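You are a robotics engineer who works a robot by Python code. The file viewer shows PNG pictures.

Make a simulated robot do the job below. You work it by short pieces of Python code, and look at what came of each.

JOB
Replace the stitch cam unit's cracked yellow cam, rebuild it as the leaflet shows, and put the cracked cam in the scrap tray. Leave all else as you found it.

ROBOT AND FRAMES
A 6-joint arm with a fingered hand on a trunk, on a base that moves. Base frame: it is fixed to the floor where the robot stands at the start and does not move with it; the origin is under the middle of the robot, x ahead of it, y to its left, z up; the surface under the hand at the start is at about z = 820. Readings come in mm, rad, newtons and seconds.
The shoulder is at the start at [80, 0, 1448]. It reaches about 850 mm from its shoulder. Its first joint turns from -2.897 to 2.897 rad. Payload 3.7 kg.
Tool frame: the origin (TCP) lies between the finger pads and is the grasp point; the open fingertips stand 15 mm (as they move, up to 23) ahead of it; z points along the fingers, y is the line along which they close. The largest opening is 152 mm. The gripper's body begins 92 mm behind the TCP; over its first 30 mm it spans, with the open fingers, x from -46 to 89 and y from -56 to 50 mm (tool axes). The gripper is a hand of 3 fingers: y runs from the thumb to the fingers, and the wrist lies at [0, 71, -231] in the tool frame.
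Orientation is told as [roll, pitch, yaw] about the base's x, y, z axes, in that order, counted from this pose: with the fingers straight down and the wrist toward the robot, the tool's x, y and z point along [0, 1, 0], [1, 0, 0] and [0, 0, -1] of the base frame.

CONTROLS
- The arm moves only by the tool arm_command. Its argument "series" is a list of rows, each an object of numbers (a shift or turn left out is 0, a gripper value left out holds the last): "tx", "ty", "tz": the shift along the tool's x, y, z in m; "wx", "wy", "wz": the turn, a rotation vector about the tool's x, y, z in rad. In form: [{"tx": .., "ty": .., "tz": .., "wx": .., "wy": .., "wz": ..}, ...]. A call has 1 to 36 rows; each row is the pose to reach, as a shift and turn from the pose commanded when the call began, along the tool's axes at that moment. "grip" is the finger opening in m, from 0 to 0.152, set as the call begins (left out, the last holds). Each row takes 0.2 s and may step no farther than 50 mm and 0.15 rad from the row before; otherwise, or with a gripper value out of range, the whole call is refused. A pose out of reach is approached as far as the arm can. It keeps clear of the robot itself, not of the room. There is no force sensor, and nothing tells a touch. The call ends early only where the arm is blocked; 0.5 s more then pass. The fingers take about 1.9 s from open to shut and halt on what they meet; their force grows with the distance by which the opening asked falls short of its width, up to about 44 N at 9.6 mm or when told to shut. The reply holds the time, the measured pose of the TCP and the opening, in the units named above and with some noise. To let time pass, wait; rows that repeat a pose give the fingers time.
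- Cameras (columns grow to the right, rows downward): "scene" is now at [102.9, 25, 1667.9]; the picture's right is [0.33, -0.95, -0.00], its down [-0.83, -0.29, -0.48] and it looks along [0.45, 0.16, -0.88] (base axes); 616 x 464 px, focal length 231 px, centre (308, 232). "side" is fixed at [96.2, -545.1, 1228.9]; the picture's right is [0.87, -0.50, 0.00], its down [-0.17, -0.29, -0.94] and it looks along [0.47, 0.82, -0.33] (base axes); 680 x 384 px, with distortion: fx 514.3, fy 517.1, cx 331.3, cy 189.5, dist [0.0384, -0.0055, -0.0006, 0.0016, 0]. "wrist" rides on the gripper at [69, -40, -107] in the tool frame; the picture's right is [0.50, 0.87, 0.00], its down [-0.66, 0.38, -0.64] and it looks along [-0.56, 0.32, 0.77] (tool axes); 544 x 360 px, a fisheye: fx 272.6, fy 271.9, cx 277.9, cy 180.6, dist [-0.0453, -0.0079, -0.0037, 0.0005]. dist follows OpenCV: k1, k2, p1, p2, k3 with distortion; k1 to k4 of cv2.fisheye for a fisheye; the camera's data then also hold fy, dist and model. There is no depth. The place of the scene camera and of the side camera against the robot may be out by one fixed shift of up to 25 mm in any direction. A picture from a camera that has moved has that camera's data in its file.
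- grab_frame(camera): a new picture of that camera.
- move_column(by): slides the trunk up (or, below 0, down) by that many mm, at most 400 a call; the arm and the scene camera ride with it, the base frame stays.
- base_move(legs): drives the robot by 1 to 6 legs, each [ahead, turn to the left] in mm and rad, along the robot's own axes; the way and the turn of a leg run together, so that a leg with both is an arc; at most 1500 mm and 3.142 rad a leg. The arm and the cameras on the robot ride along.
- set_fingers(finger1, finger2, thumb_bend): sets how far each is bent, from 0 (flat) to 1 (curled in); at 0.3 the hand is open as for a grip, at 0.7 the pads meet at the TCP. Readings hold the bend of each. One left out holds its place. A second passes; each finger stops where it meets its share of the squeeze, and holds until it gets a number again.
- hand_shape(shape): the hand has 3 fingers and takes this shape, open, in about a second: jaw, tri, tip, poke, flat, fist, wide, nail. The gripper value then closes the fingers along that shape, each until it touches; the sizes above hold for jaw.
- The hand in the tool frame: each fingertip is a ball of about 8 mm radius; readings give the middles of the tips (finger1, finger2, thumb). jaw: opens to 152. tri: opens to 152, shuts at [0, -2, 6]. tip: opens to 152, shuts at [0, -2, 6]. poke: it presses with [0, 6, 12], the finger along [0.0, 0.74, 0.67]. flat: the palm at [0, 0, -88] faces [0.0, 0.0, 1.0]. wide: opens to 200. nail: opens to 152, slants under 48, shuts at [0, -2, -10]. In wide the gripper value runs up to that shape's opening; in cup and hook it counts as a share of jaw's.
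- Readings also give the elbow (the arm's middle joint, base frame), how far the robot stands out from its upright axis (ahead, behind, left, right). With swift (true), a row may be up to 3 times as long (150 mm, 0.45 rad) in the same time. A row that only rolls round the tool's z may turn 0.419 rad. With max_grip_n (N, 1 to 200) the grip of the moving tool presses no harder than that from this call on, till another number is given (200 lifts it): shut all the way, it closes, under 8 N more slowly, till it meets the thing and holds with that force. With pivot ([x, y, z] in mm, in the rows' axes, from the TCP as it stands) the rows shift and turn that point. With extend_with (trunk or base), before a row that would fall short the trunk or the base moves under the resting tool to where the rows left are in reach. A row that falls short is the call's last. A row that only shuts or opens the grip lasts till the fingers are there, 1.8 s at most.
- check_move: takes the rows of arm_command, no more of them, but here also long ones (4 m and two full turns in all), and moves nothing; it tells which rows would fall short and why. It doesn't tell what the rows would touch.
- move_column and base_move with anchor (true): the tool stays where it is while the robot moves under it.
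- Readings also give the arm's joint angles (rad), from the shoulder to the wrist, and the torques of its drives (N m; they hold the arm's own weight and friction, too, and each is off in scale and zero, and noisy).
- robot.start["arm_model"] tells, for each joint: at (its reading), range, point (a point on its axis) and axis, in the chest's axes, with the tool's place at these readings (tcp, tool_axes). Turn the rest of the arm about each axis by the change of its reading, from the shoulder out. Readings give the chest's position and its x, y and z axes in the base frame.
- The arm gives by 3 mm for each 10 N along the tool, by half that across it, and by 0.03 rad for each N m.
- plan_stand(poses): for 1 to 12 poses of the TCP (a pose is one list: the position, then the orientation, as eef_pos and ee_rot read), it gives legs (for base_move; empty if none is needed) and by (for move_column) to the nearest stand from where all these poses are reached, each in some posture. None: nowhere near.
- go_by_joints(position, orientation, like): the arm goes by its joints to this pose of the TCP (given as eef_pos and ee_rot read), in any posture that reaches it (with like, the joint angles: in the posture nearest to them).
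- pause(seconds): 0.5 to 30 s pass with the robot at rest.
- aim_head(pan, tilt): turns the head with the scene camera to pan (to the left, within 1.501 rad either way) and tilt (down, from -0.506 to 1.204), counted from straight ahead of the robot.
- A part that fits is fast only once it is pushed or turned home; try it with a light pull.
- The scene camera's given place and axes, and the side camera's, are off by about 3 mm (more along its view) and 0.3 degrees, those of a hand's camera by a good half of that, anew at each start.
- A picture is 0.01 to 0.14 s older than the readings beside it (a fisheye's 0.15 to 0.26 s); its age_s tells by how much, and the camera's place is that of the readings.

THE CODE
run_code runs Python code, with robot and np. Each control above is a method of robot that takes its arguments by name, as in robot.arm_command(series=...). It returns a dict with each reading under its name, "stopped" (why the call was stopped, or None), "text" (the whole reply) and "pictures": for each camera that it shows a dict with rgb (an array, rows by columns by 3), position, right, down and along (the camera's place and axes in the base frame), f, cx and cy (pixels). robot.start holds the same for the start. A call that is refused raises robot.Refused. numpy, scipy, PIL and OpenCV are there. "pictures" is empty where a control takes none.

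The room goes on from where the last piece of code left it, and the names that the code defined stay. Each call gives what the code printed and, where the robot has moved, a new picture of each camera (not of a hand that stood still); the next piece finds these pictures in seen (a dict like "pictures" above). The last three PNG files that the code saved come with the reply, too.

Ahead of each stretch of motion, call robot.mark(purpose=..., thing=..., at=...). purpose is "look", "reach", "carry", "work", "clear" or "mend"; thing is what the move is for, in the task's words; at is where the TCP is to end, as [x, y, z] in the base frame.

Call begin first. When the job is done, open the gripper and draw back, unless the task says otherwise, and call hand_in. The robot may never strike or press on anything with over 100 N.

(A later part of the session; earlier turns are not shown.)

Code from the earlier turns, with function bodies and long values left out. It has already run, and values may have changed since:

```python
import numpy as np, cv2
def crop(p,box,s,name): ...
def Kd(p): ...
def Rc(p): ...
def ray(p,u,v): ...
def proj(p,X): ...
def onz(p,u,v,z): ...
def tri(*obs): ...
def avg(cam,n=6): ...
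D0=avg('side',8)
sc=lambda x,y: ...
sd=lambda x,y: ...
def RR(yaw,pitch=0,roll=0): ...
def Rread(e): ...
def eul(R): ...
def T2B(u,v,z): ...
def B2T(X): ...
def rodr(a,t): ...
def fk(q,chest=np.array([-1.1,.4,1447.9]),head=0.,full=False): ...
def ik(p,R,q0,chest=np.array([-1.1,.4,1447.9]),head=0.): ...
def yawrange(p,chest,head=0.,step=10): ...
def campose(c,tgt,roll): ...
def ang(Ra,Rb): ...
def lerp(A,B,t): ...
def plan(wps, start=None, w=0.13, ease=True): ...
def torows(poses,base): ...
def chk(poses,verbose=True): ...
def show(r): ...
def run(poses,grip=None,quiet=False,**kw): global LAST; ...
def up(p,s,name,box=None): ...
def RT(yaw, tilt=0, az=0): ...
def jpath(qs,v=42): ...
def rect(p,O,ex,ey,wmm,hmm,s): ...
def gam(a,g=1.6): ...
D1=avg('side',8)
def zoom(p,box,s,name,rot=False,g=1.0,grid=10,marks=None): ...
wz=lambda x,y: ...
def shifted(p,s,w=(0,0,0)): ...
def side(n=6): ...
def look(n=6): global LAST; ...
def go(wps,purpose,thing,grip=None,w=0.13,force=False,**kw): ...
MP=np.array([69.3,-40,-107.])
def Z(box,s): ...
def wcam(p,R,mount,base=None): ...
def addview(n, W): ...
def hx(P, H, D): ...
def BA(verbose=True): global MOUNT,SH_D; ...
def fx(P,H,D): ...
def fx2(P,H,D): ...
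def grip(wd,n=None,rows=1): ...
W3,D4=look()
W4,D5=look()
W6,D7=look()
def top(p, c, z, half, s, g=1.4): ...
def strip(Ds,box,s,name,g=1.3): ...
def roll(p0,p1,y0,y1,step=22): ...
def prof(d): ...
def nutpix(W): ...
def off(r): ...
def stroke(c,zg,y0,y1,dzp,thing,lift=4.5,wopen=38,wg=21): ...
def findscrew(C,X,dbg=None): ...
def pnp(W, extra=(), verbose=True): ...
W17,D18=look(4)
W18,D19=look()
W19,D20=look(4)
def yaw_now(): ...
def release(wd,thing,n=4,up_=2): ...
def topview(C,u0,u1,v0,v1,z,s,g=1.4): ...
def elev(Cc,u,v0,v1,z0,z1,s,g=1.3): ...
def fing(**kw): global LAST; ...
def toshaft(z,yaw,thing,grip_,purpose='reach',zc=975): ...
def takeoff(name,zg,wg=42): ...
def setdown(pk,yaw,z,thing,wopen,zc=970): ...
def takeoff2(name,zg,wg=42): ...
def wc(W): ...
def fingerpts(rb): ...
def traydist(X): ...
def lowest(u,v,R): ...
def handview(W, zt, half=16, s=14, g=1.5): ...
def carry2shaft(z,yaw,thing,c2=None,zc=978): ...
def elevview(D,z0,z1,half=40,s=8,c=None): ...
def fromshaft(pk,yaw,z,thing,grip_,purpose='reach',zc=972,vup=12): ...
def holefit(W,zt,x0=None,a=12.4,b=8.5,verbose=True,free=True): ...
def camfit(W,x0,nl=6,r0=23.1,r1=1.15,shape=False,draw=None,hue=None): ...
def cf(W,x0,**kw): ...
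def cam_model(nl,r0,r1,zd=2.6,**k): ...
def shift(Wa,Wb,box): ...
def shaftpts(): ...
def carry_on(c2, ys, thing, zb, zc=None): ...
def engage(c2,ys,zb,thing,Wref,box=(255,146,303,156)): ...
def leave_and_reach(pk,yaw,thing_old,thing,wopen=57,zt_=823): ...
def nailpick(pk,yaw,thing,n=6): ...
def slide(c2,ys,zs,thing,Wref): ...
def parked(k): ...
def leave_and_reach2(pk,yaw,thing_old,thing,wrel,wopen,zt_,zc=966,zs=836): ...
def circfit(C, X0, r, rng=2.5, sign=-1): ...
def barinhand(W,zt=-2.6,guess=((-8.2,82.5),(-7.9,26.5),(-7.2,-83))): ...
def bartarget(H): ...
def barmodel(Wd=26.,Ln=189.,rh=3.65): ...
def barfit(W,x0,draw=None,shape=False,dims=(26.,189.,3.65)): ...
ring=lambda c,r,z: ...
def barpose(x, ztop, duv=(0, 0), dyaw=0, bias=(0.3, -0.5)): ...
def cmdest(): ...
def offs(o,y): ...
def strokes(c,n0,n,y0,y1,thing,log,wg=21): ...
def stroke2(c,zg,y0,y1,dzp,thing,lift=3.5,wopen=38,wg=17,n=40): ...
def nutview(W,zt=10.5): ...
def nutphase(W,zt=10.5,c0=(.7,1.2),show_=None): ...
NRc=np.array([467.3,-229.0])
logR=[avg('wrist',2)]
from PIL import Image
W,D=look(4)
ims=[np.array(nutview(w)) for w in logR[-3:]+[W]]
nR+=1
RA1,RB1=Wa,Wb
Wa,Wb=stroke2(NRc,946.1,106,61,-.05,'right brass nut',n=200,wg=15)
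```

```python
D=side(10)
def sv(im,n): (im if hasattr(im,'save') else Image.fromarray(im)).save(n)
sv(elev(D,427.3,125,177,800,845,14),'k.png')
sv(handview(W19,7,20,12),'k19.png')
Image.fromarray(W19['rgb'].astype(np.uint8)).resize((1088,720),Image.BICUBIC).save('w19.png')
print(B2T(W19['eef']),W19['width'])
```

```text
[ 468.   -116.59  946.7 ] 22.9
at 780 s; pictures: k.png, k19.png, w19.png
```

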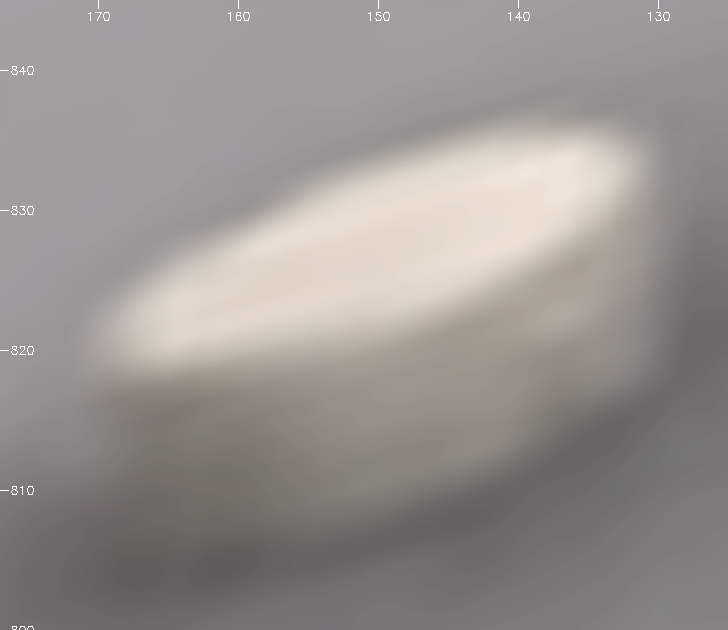

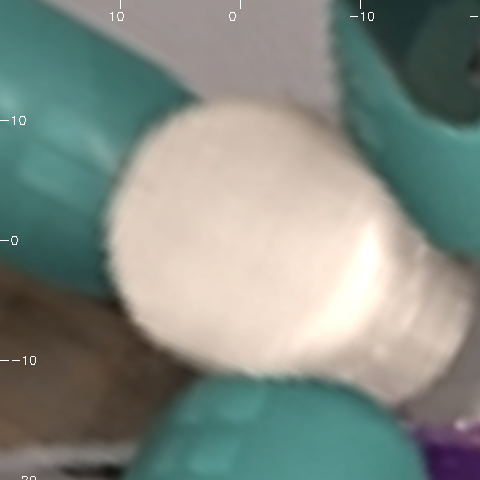

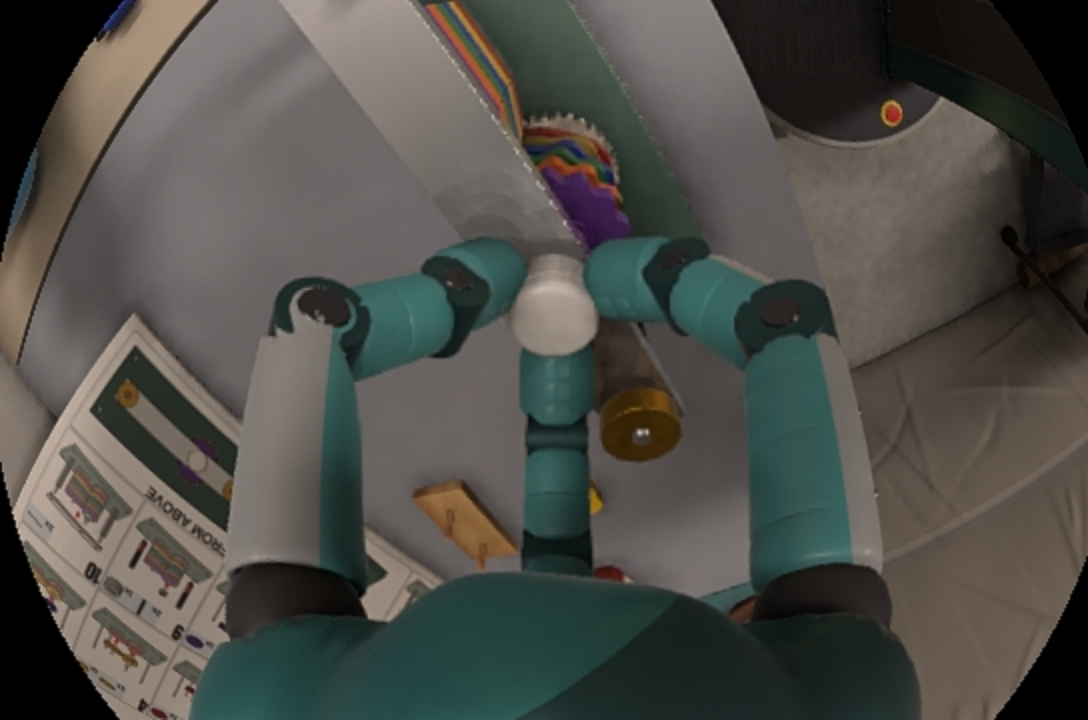

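```python
release(42,'right brass nut',n=3,up_=1.5)
KN=(427.3,151.0)
r=go([(T2B(467.3,-229,985),RT(68),22,18),(T2B(445,30,985),RT(112),45,60),(T2B(KN[0],KN[1],925),RT(123),42,35),(T2B(KN[0],KN[1],858),RT(123),26,0)],'reach','white knob')
W,D=look(6); WK1=W
C=wc(W)
sv(topview(C,KN[0]-25,KN[0]+25,KN[1]-25,KN[1]+25,827.7,12),'k.png')
sv(elevview(D,800,880,45,9,c=KN),'k2.png')
```

```text
t 781.5 T [ 465.8  -229.68  948.4 ] cmdT [ 467.3  -229.    947.55] rpy [-0.11  0.4  81.7 ] yaw_t 60.9 w 42.9 stop None chest z 1474.1
   q [-0.05  0.47  1.21 -0.71 -1.77 -1.49] tau [-0.4  11.7   5.55 -0.62 -0.21 -0.11] tips [[25.3, 13.4, 6.0], [-25.6, 15.0, 5.8], [0.0, -29.4, 6.0]]
t 784.8 T [425.57 149.63 857.1 ] cmdT [427.3 151.  858. ] rpy [  0.11  -0.06 143.87] yaw_t 123.1 w 42.9 stop None chest z 1474.1
   q [-1.01  0.32  1.1  -0.7  -1.5  -1.42] tau [-1.08  9.25  5.81 -0.67 -0.21 -0.11] tips [[25.3, 13.4, 6.0], [-25.6, 15.0, 5.8], [0.0, -29.4, 6.0]]
  look: eef [425.34 149.29 857.3 ] eef-cmd [-1.96 -1.71 -0.7 ] rot err [-0.15  0.18  0.07] cam [  68.45  -38.66 -106.57]
at 785 s; pictures: scene, wrist, side, k.png, k2.png
```

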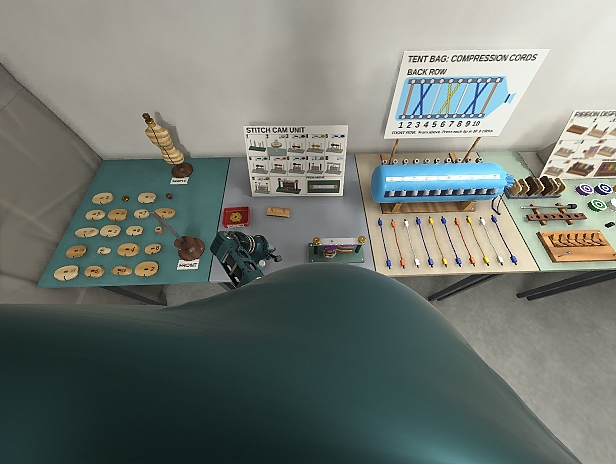

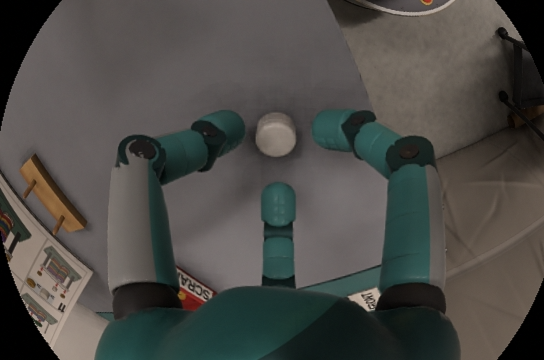

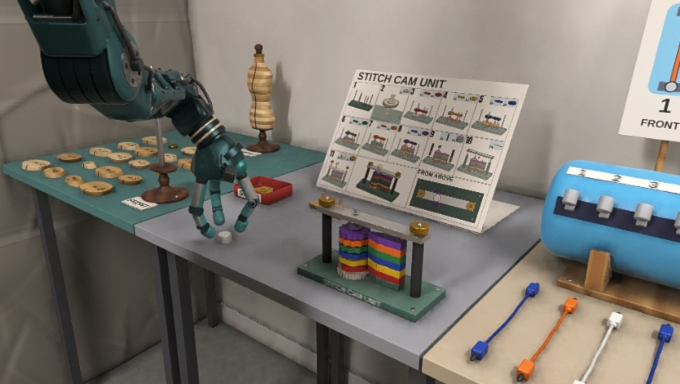

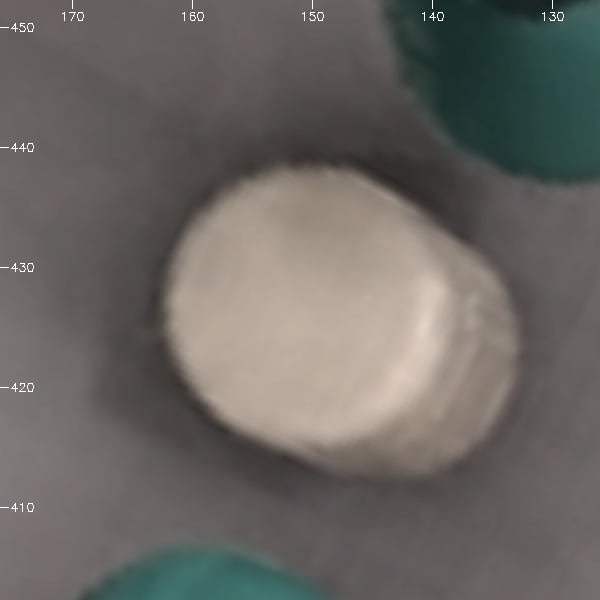

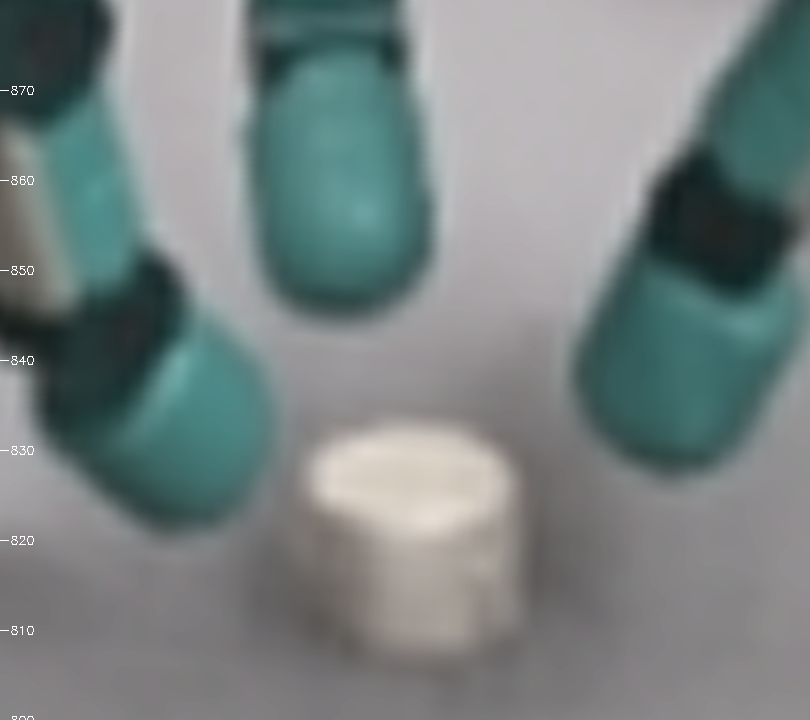

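```python
r=go([(T2B(427.6,151.4,836.2),RT(123),10,0)],'reach','white knob')
r=grip(17,25)
W,D=look(6); WK2=W
sv(handview(W,W['eef'][2]-827.7,20,12),'k.png')
sv(elevview(D,800,860,40,10,c=KN),'k2.png')
```

```text
t 786.3 T [427.42 151.39 836.4 ] cmdT [427.6 151.4 836.2] rpy [  0.23  -0.06 143.87] yaw_t 123.1 w 42.9 stop None chest z 1474.1
   q [-1.01  0.35  0.97 -0.7  -1.43 -1.35] tau [-0.7   9.61  5.53 -0.66 -0.21 -0.05] tips [[25.3, 13.4, 6.0], [-25.6, 15.0, 5.8], [0.0, -29.4, 6.0]]
t 787.6 T [427.25 151.24 836.5 ] cmdT [427.6 151.4 836.2] rpy [  0.23  -0.06 143.87] yaw_t 123.1 w 21.9 stop None chest z 1474.1
   q [-1.01  0.35  0.97 -0.7  -1.43 -1.35] tau [-1.14  9.73  5.24 -0.61 -0.19 -0.07] tips [[14.3, 7.8, 4.8], [-14.5, 7.8, 4.6], [-0.3, -16.6, 5.2]]
  look: eef [427.25 151.24 836.6 ] eef-cmd [-0.35 -0.16  0.4 ] rot err [-0.15  0.18  0.07] cam [  70.1   -38.62 -107.46]
at 788 s; pictures: scene, wrist, side, k.png, k2.png
```

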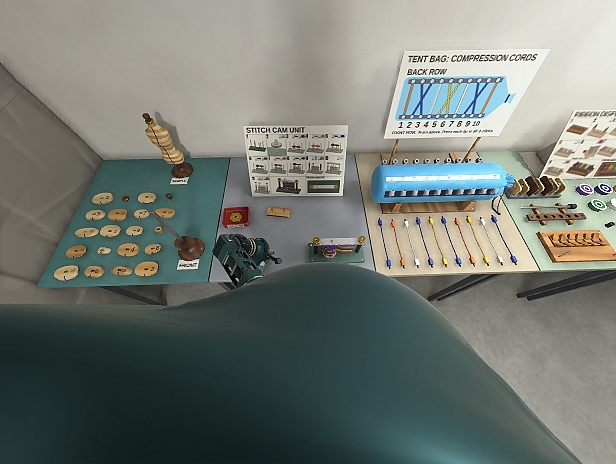

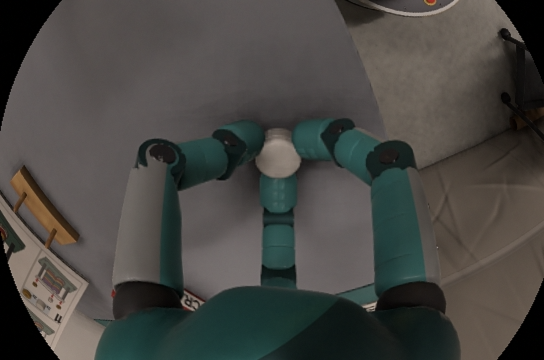

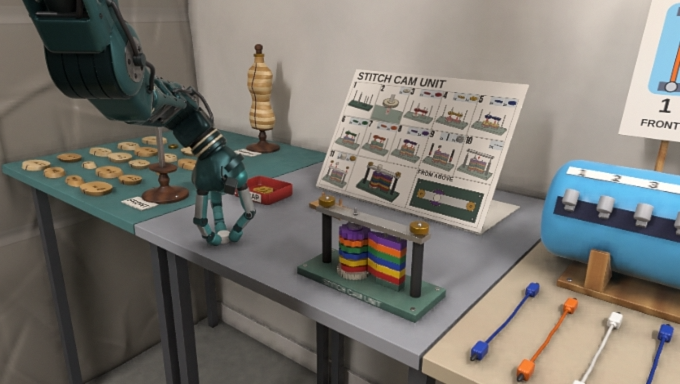

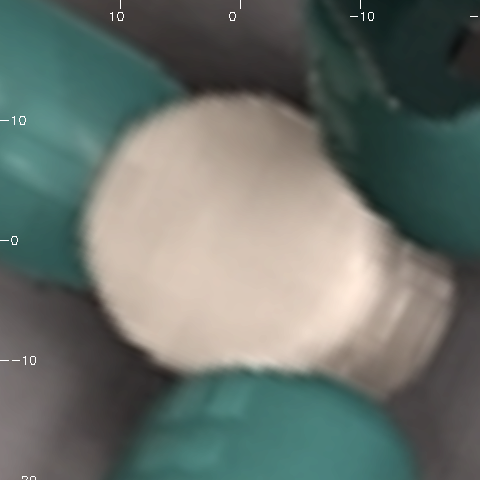

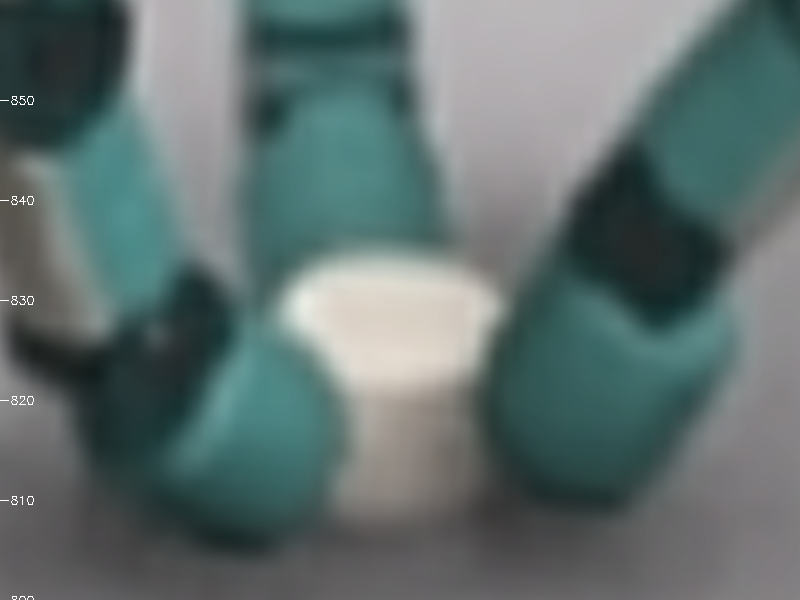

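```python
tgt=(467.4,-119.3)
r=go([(T2B(427.6,151.4,880),RT(123),16,20),(T2B(440,70,985),RT(123),38,45),(T2B(tgt[0],tgt[1],985),RT(123),38,14),(T2B(tgt[0],tgt[1],963),RT(123),12,0)],'carry','white knob')
W,D=look(8); WK3=W; DK3=D
C=pnp(W)
sv(handview(W,8.9,20,12),'k.png')
sv(elevview(D,905,965,40,10),'k2.png')
sv(topview(C,447,487,-140,-100,923,12),'k3.png')
```

```text
t 791.4 T [ 465.85 -121.12  963.4 ] cmdT [ 467.4 -119.3  963. ] rpy [  0.23  -0.06 143.98] yaw_t 123.2 w 22.3 stop None chest z 1474.1
   q [-0.27  0.18  1.71 -0.54 -1.44 -2.29] tau [-0.76  7.98  5.88 -0.54  0.3   0.03] tips [[14.2, 7.4, 4.3], [-14.5, 7.8, 4.6], [-0.3, -16.6, 5.2]]
  look: eef [ 465.64 -120.83  963.6 ] eef-cmd [-1.76 -1.53  0.6 ] rot err [-0.13  0.02  0.07] cam [  68.73  -39.73 -107.92]
  pnp n 0 cost 0.0 hand [ 465.8  -120.56  964.06] hand-cmd [-1.6  -1.26  1.06]
at 792 s; pictures: scene, wrist, side, k.png, k2.png, k3.png
```

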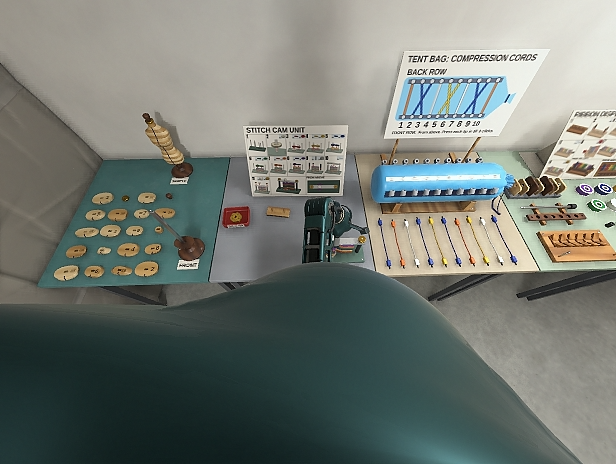

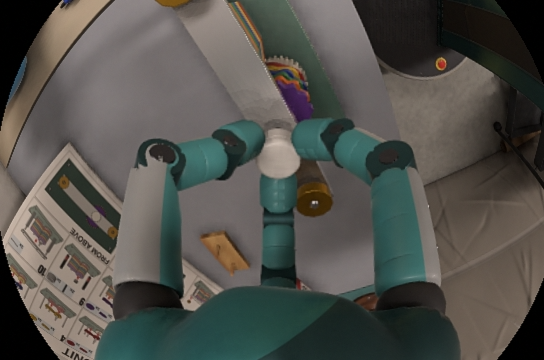

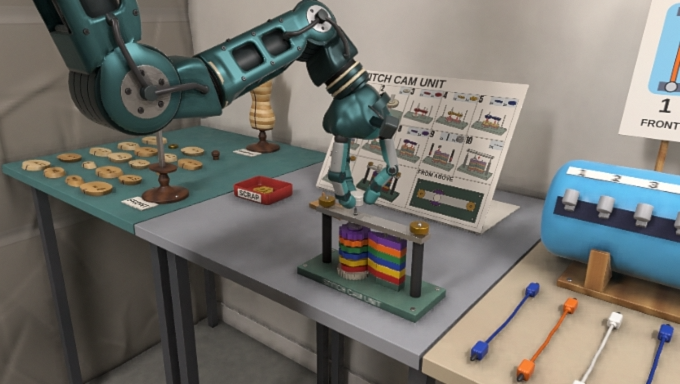

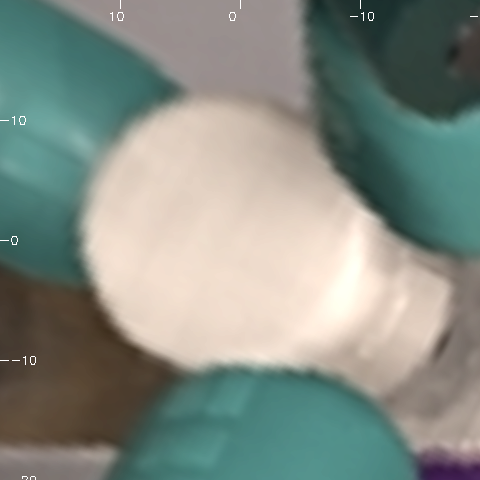

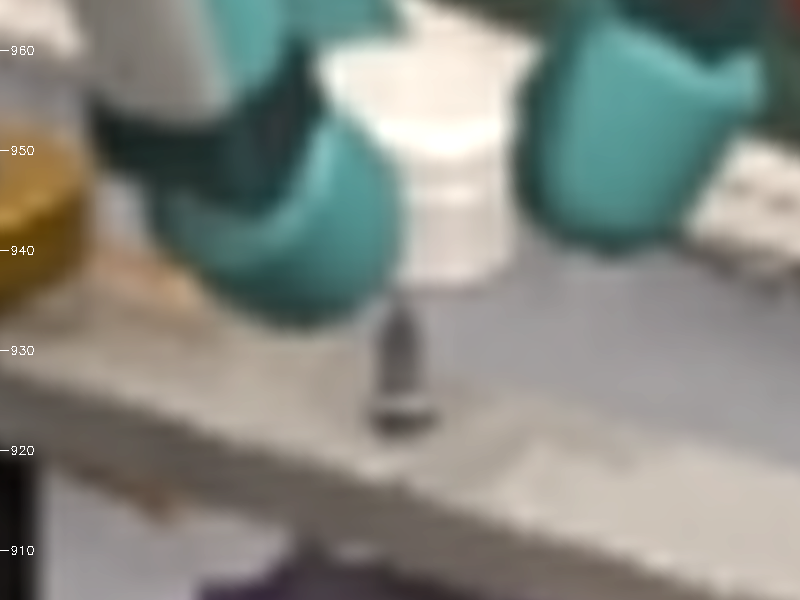

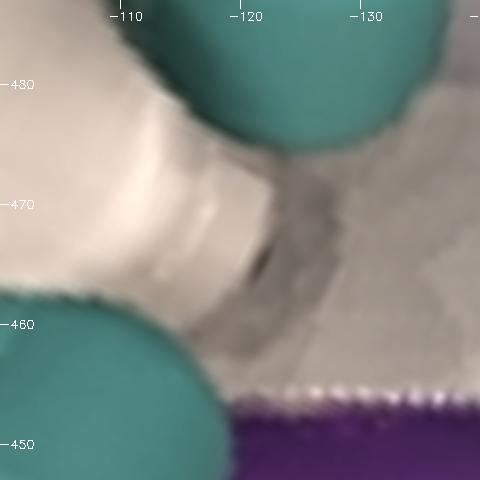

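```python
ims=[]
for w in (W19,WK3):
    C=wc(w); ims.append(topview(C,447,487,-83,-43,938.8,10,g=1.6))
sv(np.hstack(ims),'k.png')
ims=[handview(w,zt,18,12) for w,zt in ((W19,21.5),(WK2,23.9),(WK3,23.9))]
sv(np.hstack(ims),'k2.png')
ims=[topview(wc(w),445,490,-165,-120,923,10,g=1.6) for w in (W19,WK3)]
sv(np.hstack(ims),'k3.png')
for w in (W19,WK2,WK3):
    print(B2T(w['eef']),B2T((w['eef']+w['position']-w['R']@MP)/2))
```

```text
[ 468.   -116.59  946.7 ] [ 467.28 -117.14  946.3 ]
[427.25 151.24 836.6 ] [426.54 151.6  836.83]
[ 465.64 -120.83  963.6 ] [ 465.8  -120.56  964.06]
at 792 s; pictures: k.png, k2.png, k3.png
```

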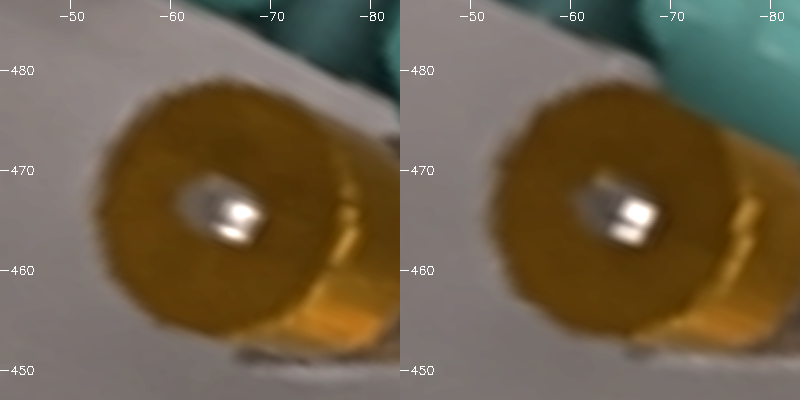

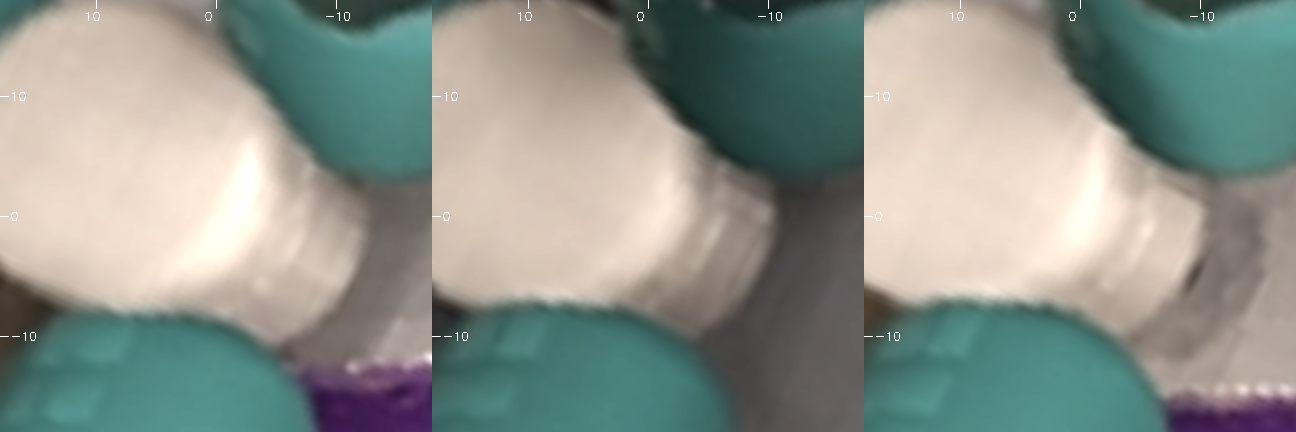

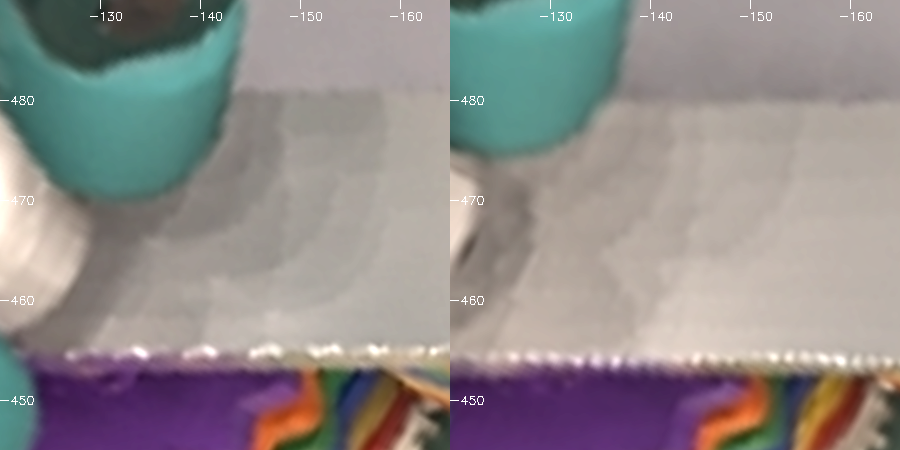

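```python
r=go([(T2B(467.5,-119.2,953.5),RT(123),3.0,0)],'carry','white knob')
W,D=look(8); WK4=W; DK4=D
sv(np.hstack([handview(w,8.9,20,10) for w in (WK3,WK4)]),'k.png')
sv(elevview(D,905,965,40,10),'k2.png')
print(B2T((W['eef']+W['position']-W['R']@MP)/2))
```

```text
t 793.2 T [ 467.64 -119.23  953.3 ] cmdT [ 467.5 -119.2  953.5] rpy [  0.23  -0.06 143.98] yaw_t 123.2 w 22.3 stop None chest z 1474.1
   q [-0.27  0.18  1.68 -0.54 -1.41 -2.27] tau [-0.68  7.42  6.13 -0.5   0.34 -0.01] tips [[14.2, 7.4, 4.3], [-14.5, 7.8, 4.6], [-0.3, -16.6, 5.2]]
  look: eef [ 467.42 -119.25  953.2 ] eef-cmd [-0.08 -0.05 -0.3 ] rot err [-0.15  0.18  0.07] cam [  71.43  -39.34 -108.35]
[ 466.35 -119.56  953.88]
at 794 s; pictures: scene, wrist, side, k.png, k2.png
```

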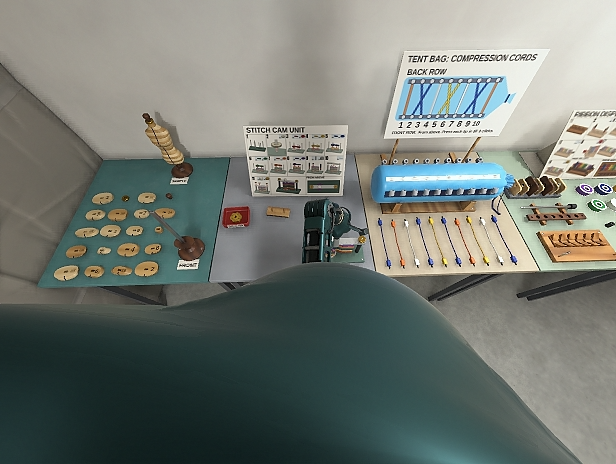

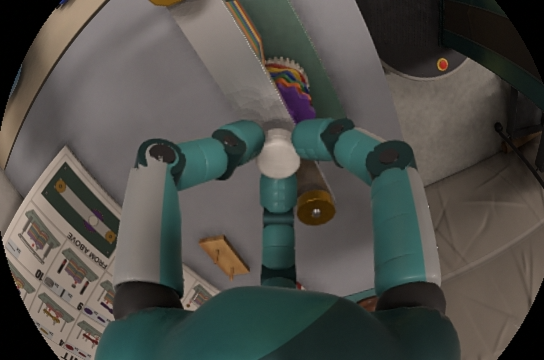

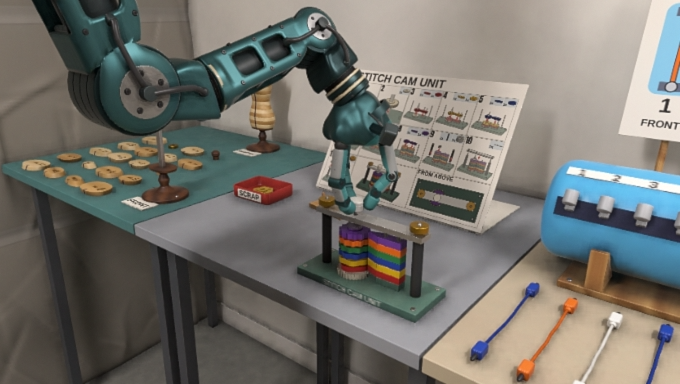

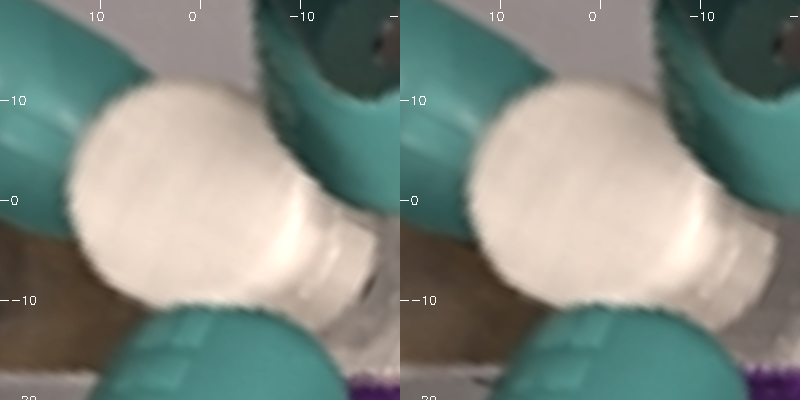

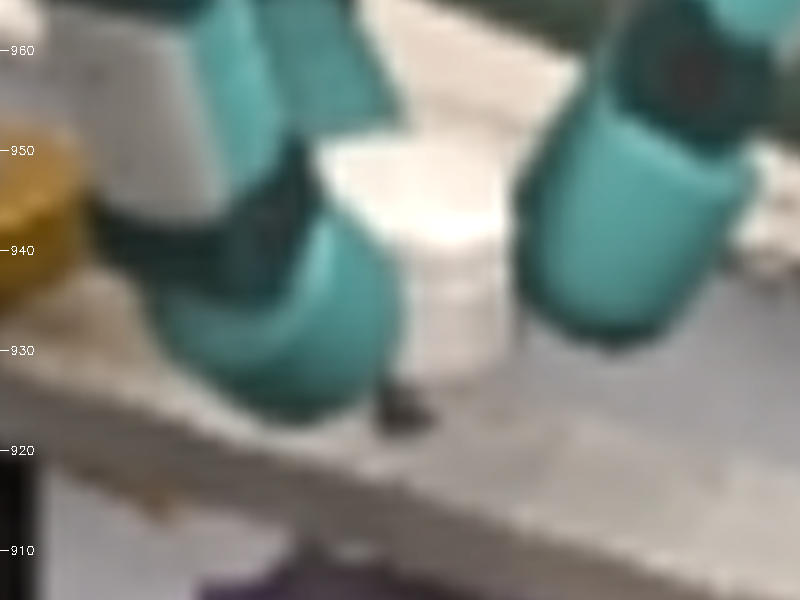

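```python
r=go([(T2B(467.5,-119.2,944.5),RT(123),2.2,0)],'work','white knob',grip=15,max_grip_n=35)
W,D=look(8); WK5=W; DK5=D
sv(np.hstack([handview(w,8.9,20,10) for w in (WK4,WK5,W19)]),'k.png')
sv(elevview(D,905,965,40,10),'k2.png')
print(B2T((W['eef']+W['position']-W['R']@MP)/2))
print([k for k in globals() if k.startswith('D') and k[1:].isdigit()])
```

```text
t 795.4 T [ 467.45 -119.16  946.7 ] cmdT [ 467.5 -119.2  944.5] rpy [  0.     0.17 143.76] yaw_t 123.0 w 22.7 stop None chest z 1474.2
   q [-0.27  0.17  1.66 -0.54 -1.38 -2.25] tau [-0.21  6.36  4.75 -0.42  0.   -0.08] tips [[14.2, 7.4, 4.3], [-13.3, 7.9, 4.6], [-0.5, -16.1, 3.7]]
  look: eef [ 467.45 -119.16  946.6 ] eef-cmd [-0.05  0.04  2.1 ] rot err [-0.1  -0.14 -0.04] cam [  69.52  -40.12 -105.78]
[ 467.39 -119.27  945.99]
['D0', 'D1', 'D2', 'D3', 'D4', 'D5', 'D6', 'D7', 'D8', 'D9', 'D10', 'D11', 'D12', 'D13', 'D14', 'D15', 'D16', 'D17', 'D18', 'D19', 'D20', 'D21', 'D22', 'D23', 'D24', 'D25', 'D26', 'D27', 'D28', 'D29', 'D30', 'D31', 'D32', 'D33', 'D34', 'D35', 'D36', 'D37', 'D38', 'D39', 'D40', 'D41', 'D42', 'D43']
at 796 s; pictures: scene, wrist, side, k.png, k2.png
```

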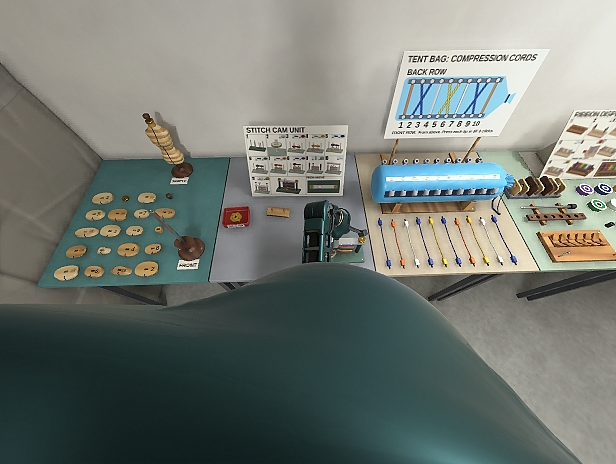

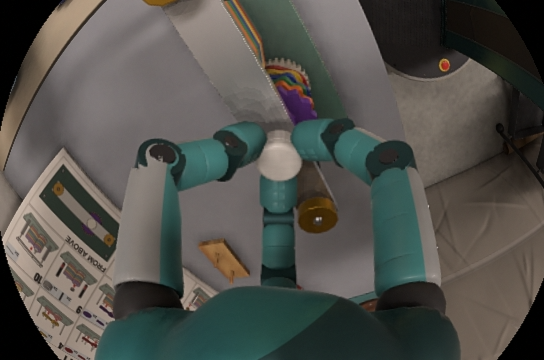

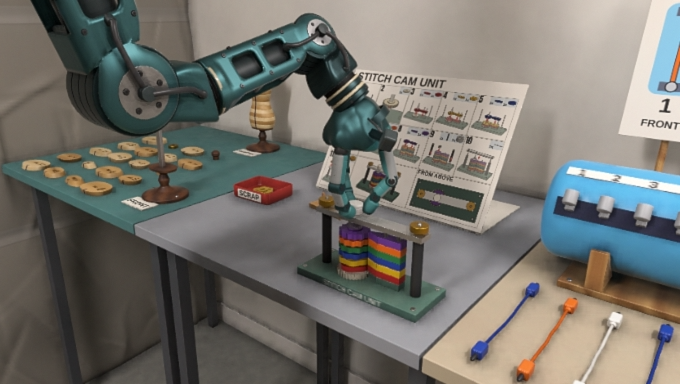

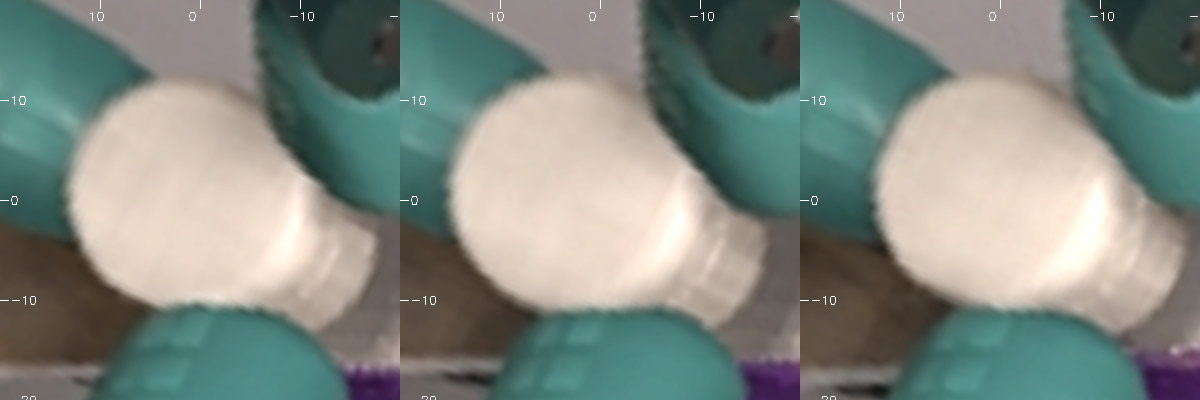

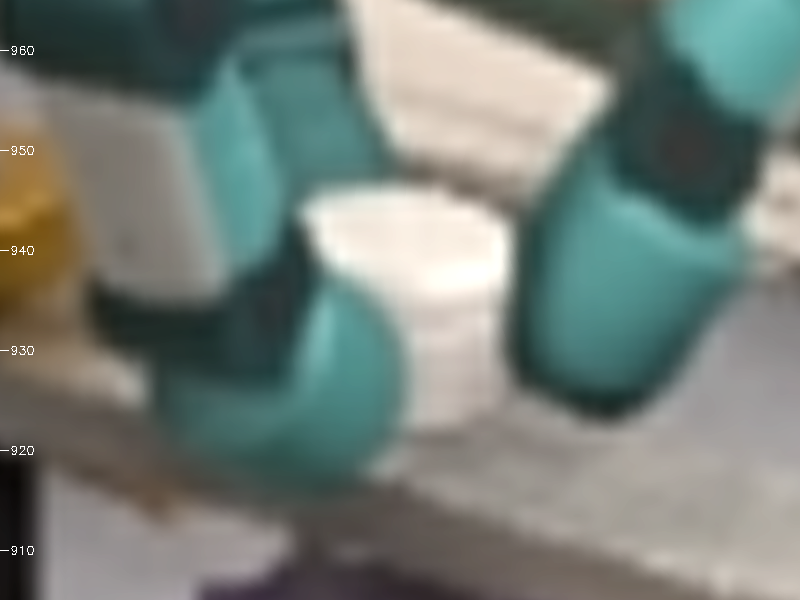

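```python
def sh(D):
    return D
print([ (k,np.round(globals()[k]['position'],1)) for k in ('D0','D1','D18','D19')],np.round(DK5['position'],1))
def fix(Dx):
    E=dict(DK5); E['rgb']=Dx['rgb']; return E
ims=[elevview(fix(d),912,955,22,12) for d in (D18,D19,DK5)]
sv(np.hstack(ims),'k2.png')
ims=[elevview(fix(d),912,955,22,12) for d in (D0,D1,D20)]
sv(np.hstack(ims),'k3.png')
```

```text
[('D0', array([  96.2, -545.1, 1228.9])), ('D1', array([  96.2, -545.1, 1228.9])), ('D18', array([  89. , -555.3, 1218.7])), ('D19', array([  89. , -555.3, 1218.7]))] [  90.  -555.3 1218.3]
at 796 s; pictures: k2.png, k3.png
```

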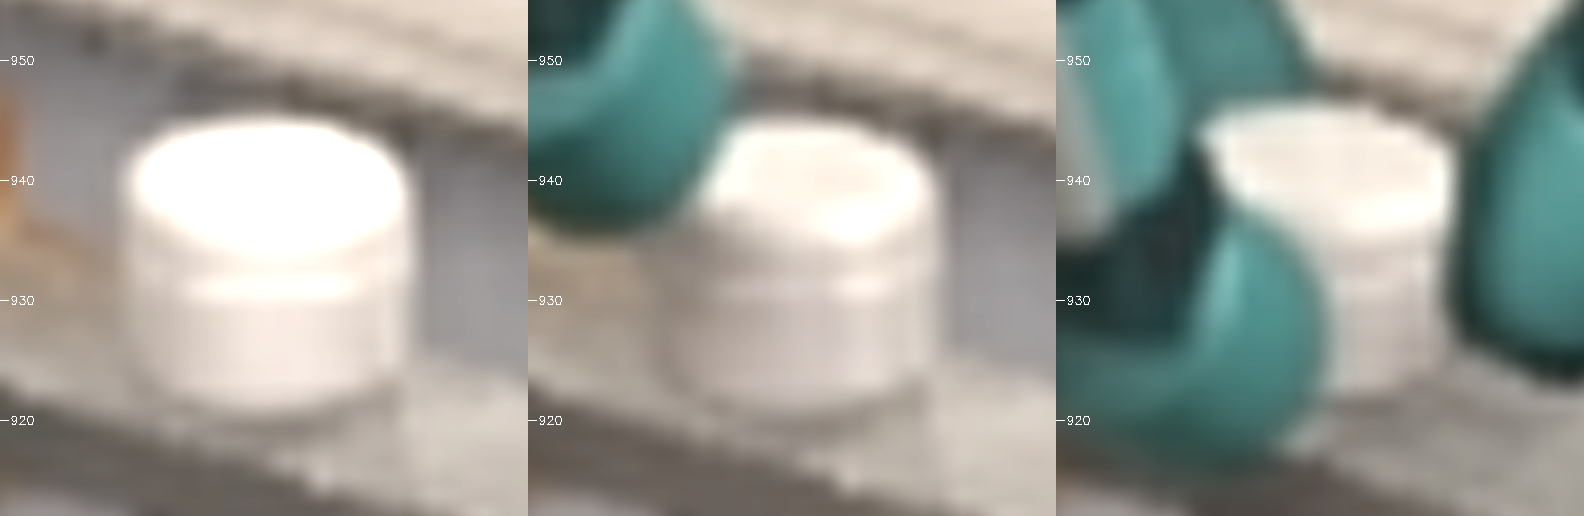

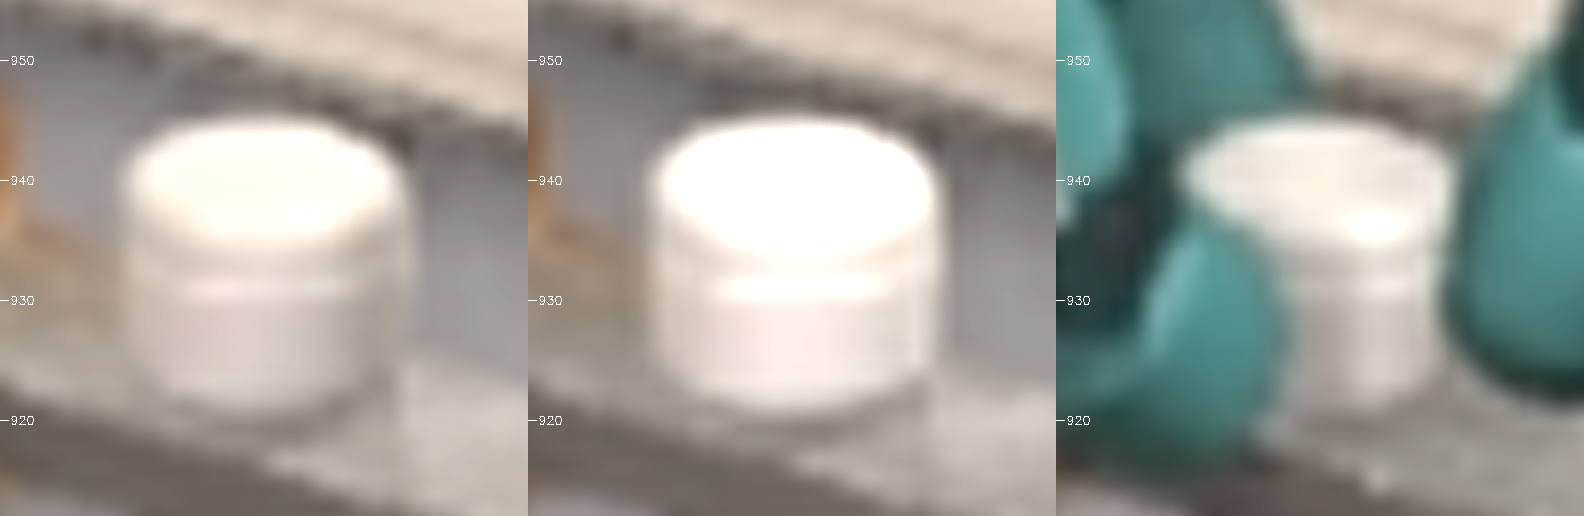

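```python
r=go([(T2B(467.5,-119.0,940.5),RT(123),1.4,0)],'work','white knob')
W,D=look(8); WK6=W; DK6=D
sv(np.hstack([handview(w,8.9,20,10) for w in (WK5,WK6,W19)]),'k.png')
sv(np.hstack([elevview(fix(d),912,955,22,12) for d in (D20,DK5,DK6)]),'k2.png')
print(B2T((W['eef']+W['position']-W['R']@MP)/2))
```

```text
t 797.2 T [ 467.21 -118.96  944.4 ] cmdT [ 467.5 -119.   940.5] rpy [ -0.06   0.46 143.93] yaw_t 123.1 w 23.0 stop None chest z 1474.1
   q [-0.28  0.17  1.65 -0.55 -1.37 -2.25] tau [-0.53  4.83  3.45 -0.16 -0.28 -0.12] tips [[13.7, 8.1, 4.3], [-13.3, 7.9, 4.6], [-0.5, -16.1, 3.7]]
  look: eef [ 467.21 -118.96  944.5 ] eef-cmd [-0.29  0.04  4.  ] rot err [-0.22 -0.4   0.13] cam [  68.74  -40.87 -107.65]
[ 467.68 -119.17  944.83]
at 798 s; pictures: scene, wrist, side, k.png, k2.png
```

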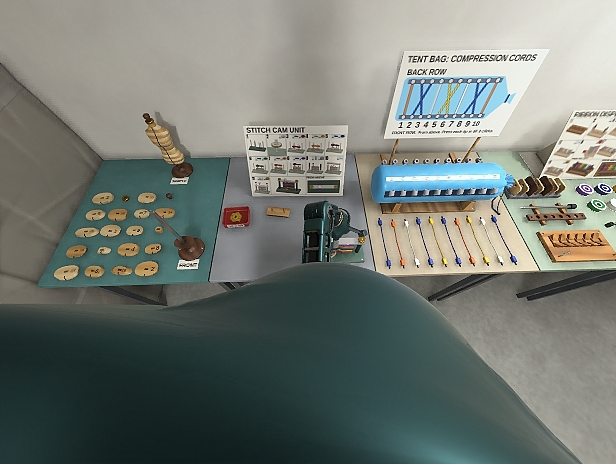

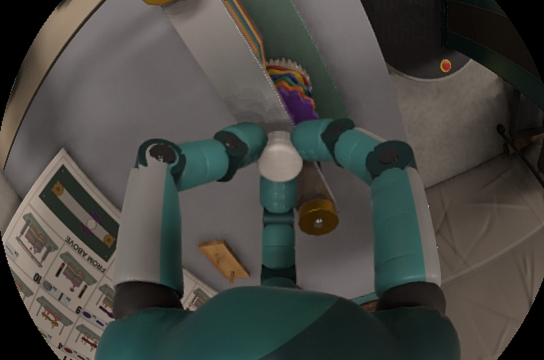

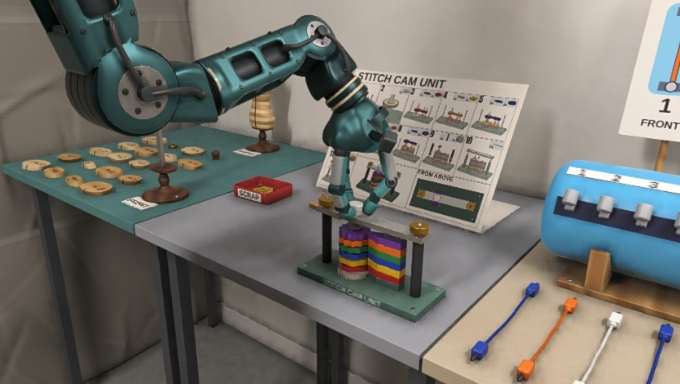

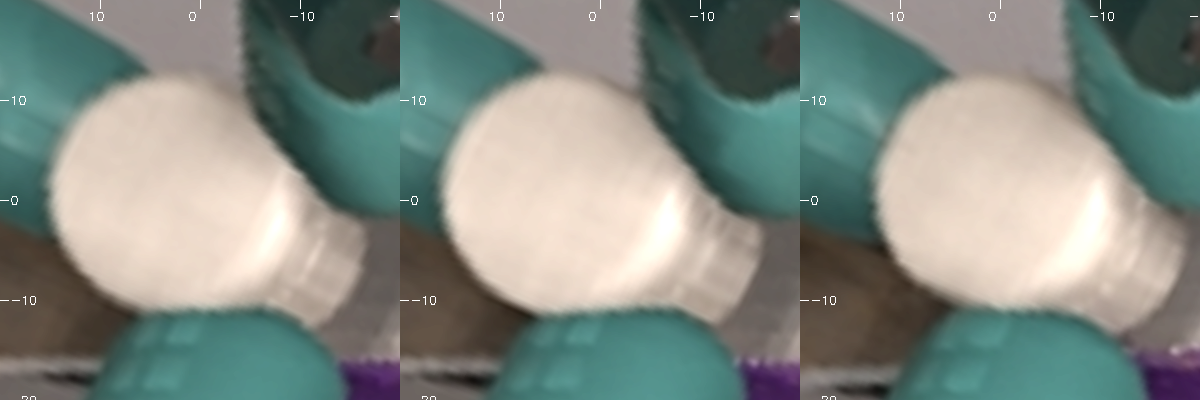

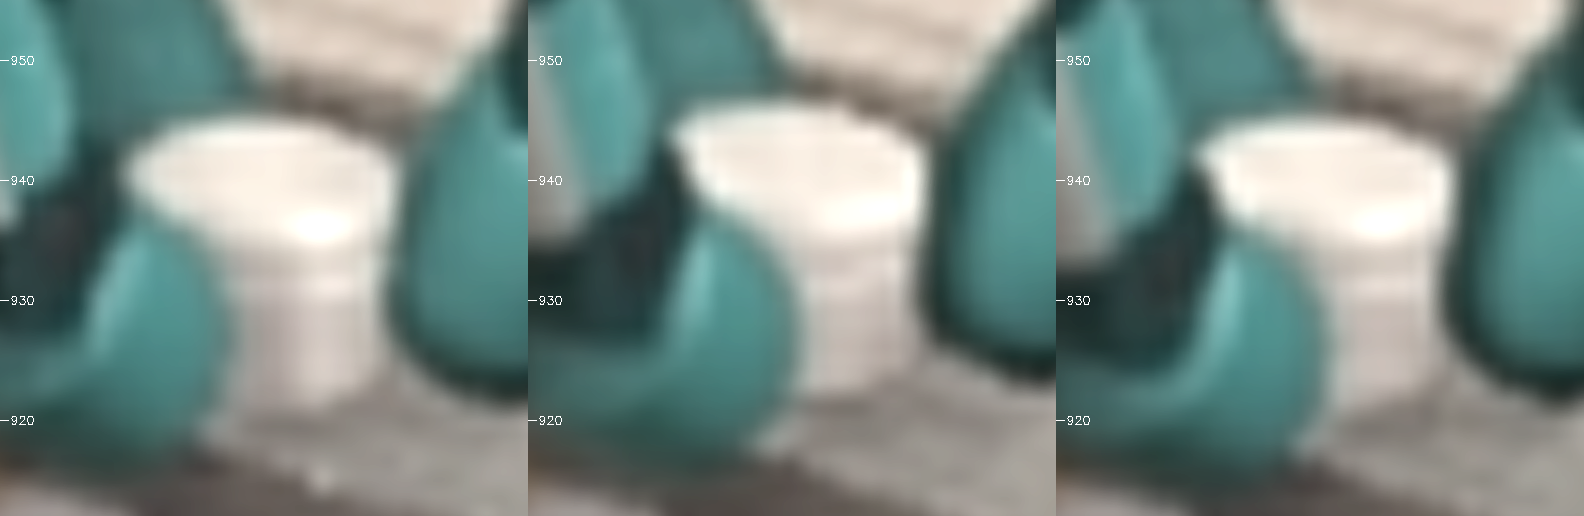

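```python
r=go([(T2B(467.5,-119.0,949.5),RT(123),1.8,0)],'work','white knob',max_grip_n=2.5)
W,D=look(8); WK7=W; DK7=D
sv(np.hstack([handview(w,8.9,20,10) for w in (WK4,WK6,WK7)]),'k.png')
sv(np.hstack([elevview(fix(d),912,955,22,12) for d in (D20,DK6,DK7)]),'k2.png')
print(B2T((W['eef']+W['position']-W['R']@MP)/2))
```

```text
t 799.4 T [ 466.11 -118.76  948.4 ] cmdT [ 467.5 -119.   949.5] rpy [  0.23   0.   143.93] yaw_t 123.1 w 21.2 stop None chest z 1474.1
   q [-0.28  0.17  1.67 -0.54 -1.39 -2.26] tau [-0.35  8.43  6.96 -0.7   0.48 -0.03] tips [[15.9, 8.9, 5.5], [-16.4, 9.2, 6.3], [-0.4, -19.1, 5.8]]
  look: eef [ 466.11 -118.76  948.4 ] eef-cmd [-1.39  0.24 -1.1 ] rot err [-0.18  0.14  0.01] cam [  69.46  -40.96 -107.42]
[ 466.3  -119.2   948.61]
at 800 s; pictures: scene, wrist, side, k.png, k2.png
```

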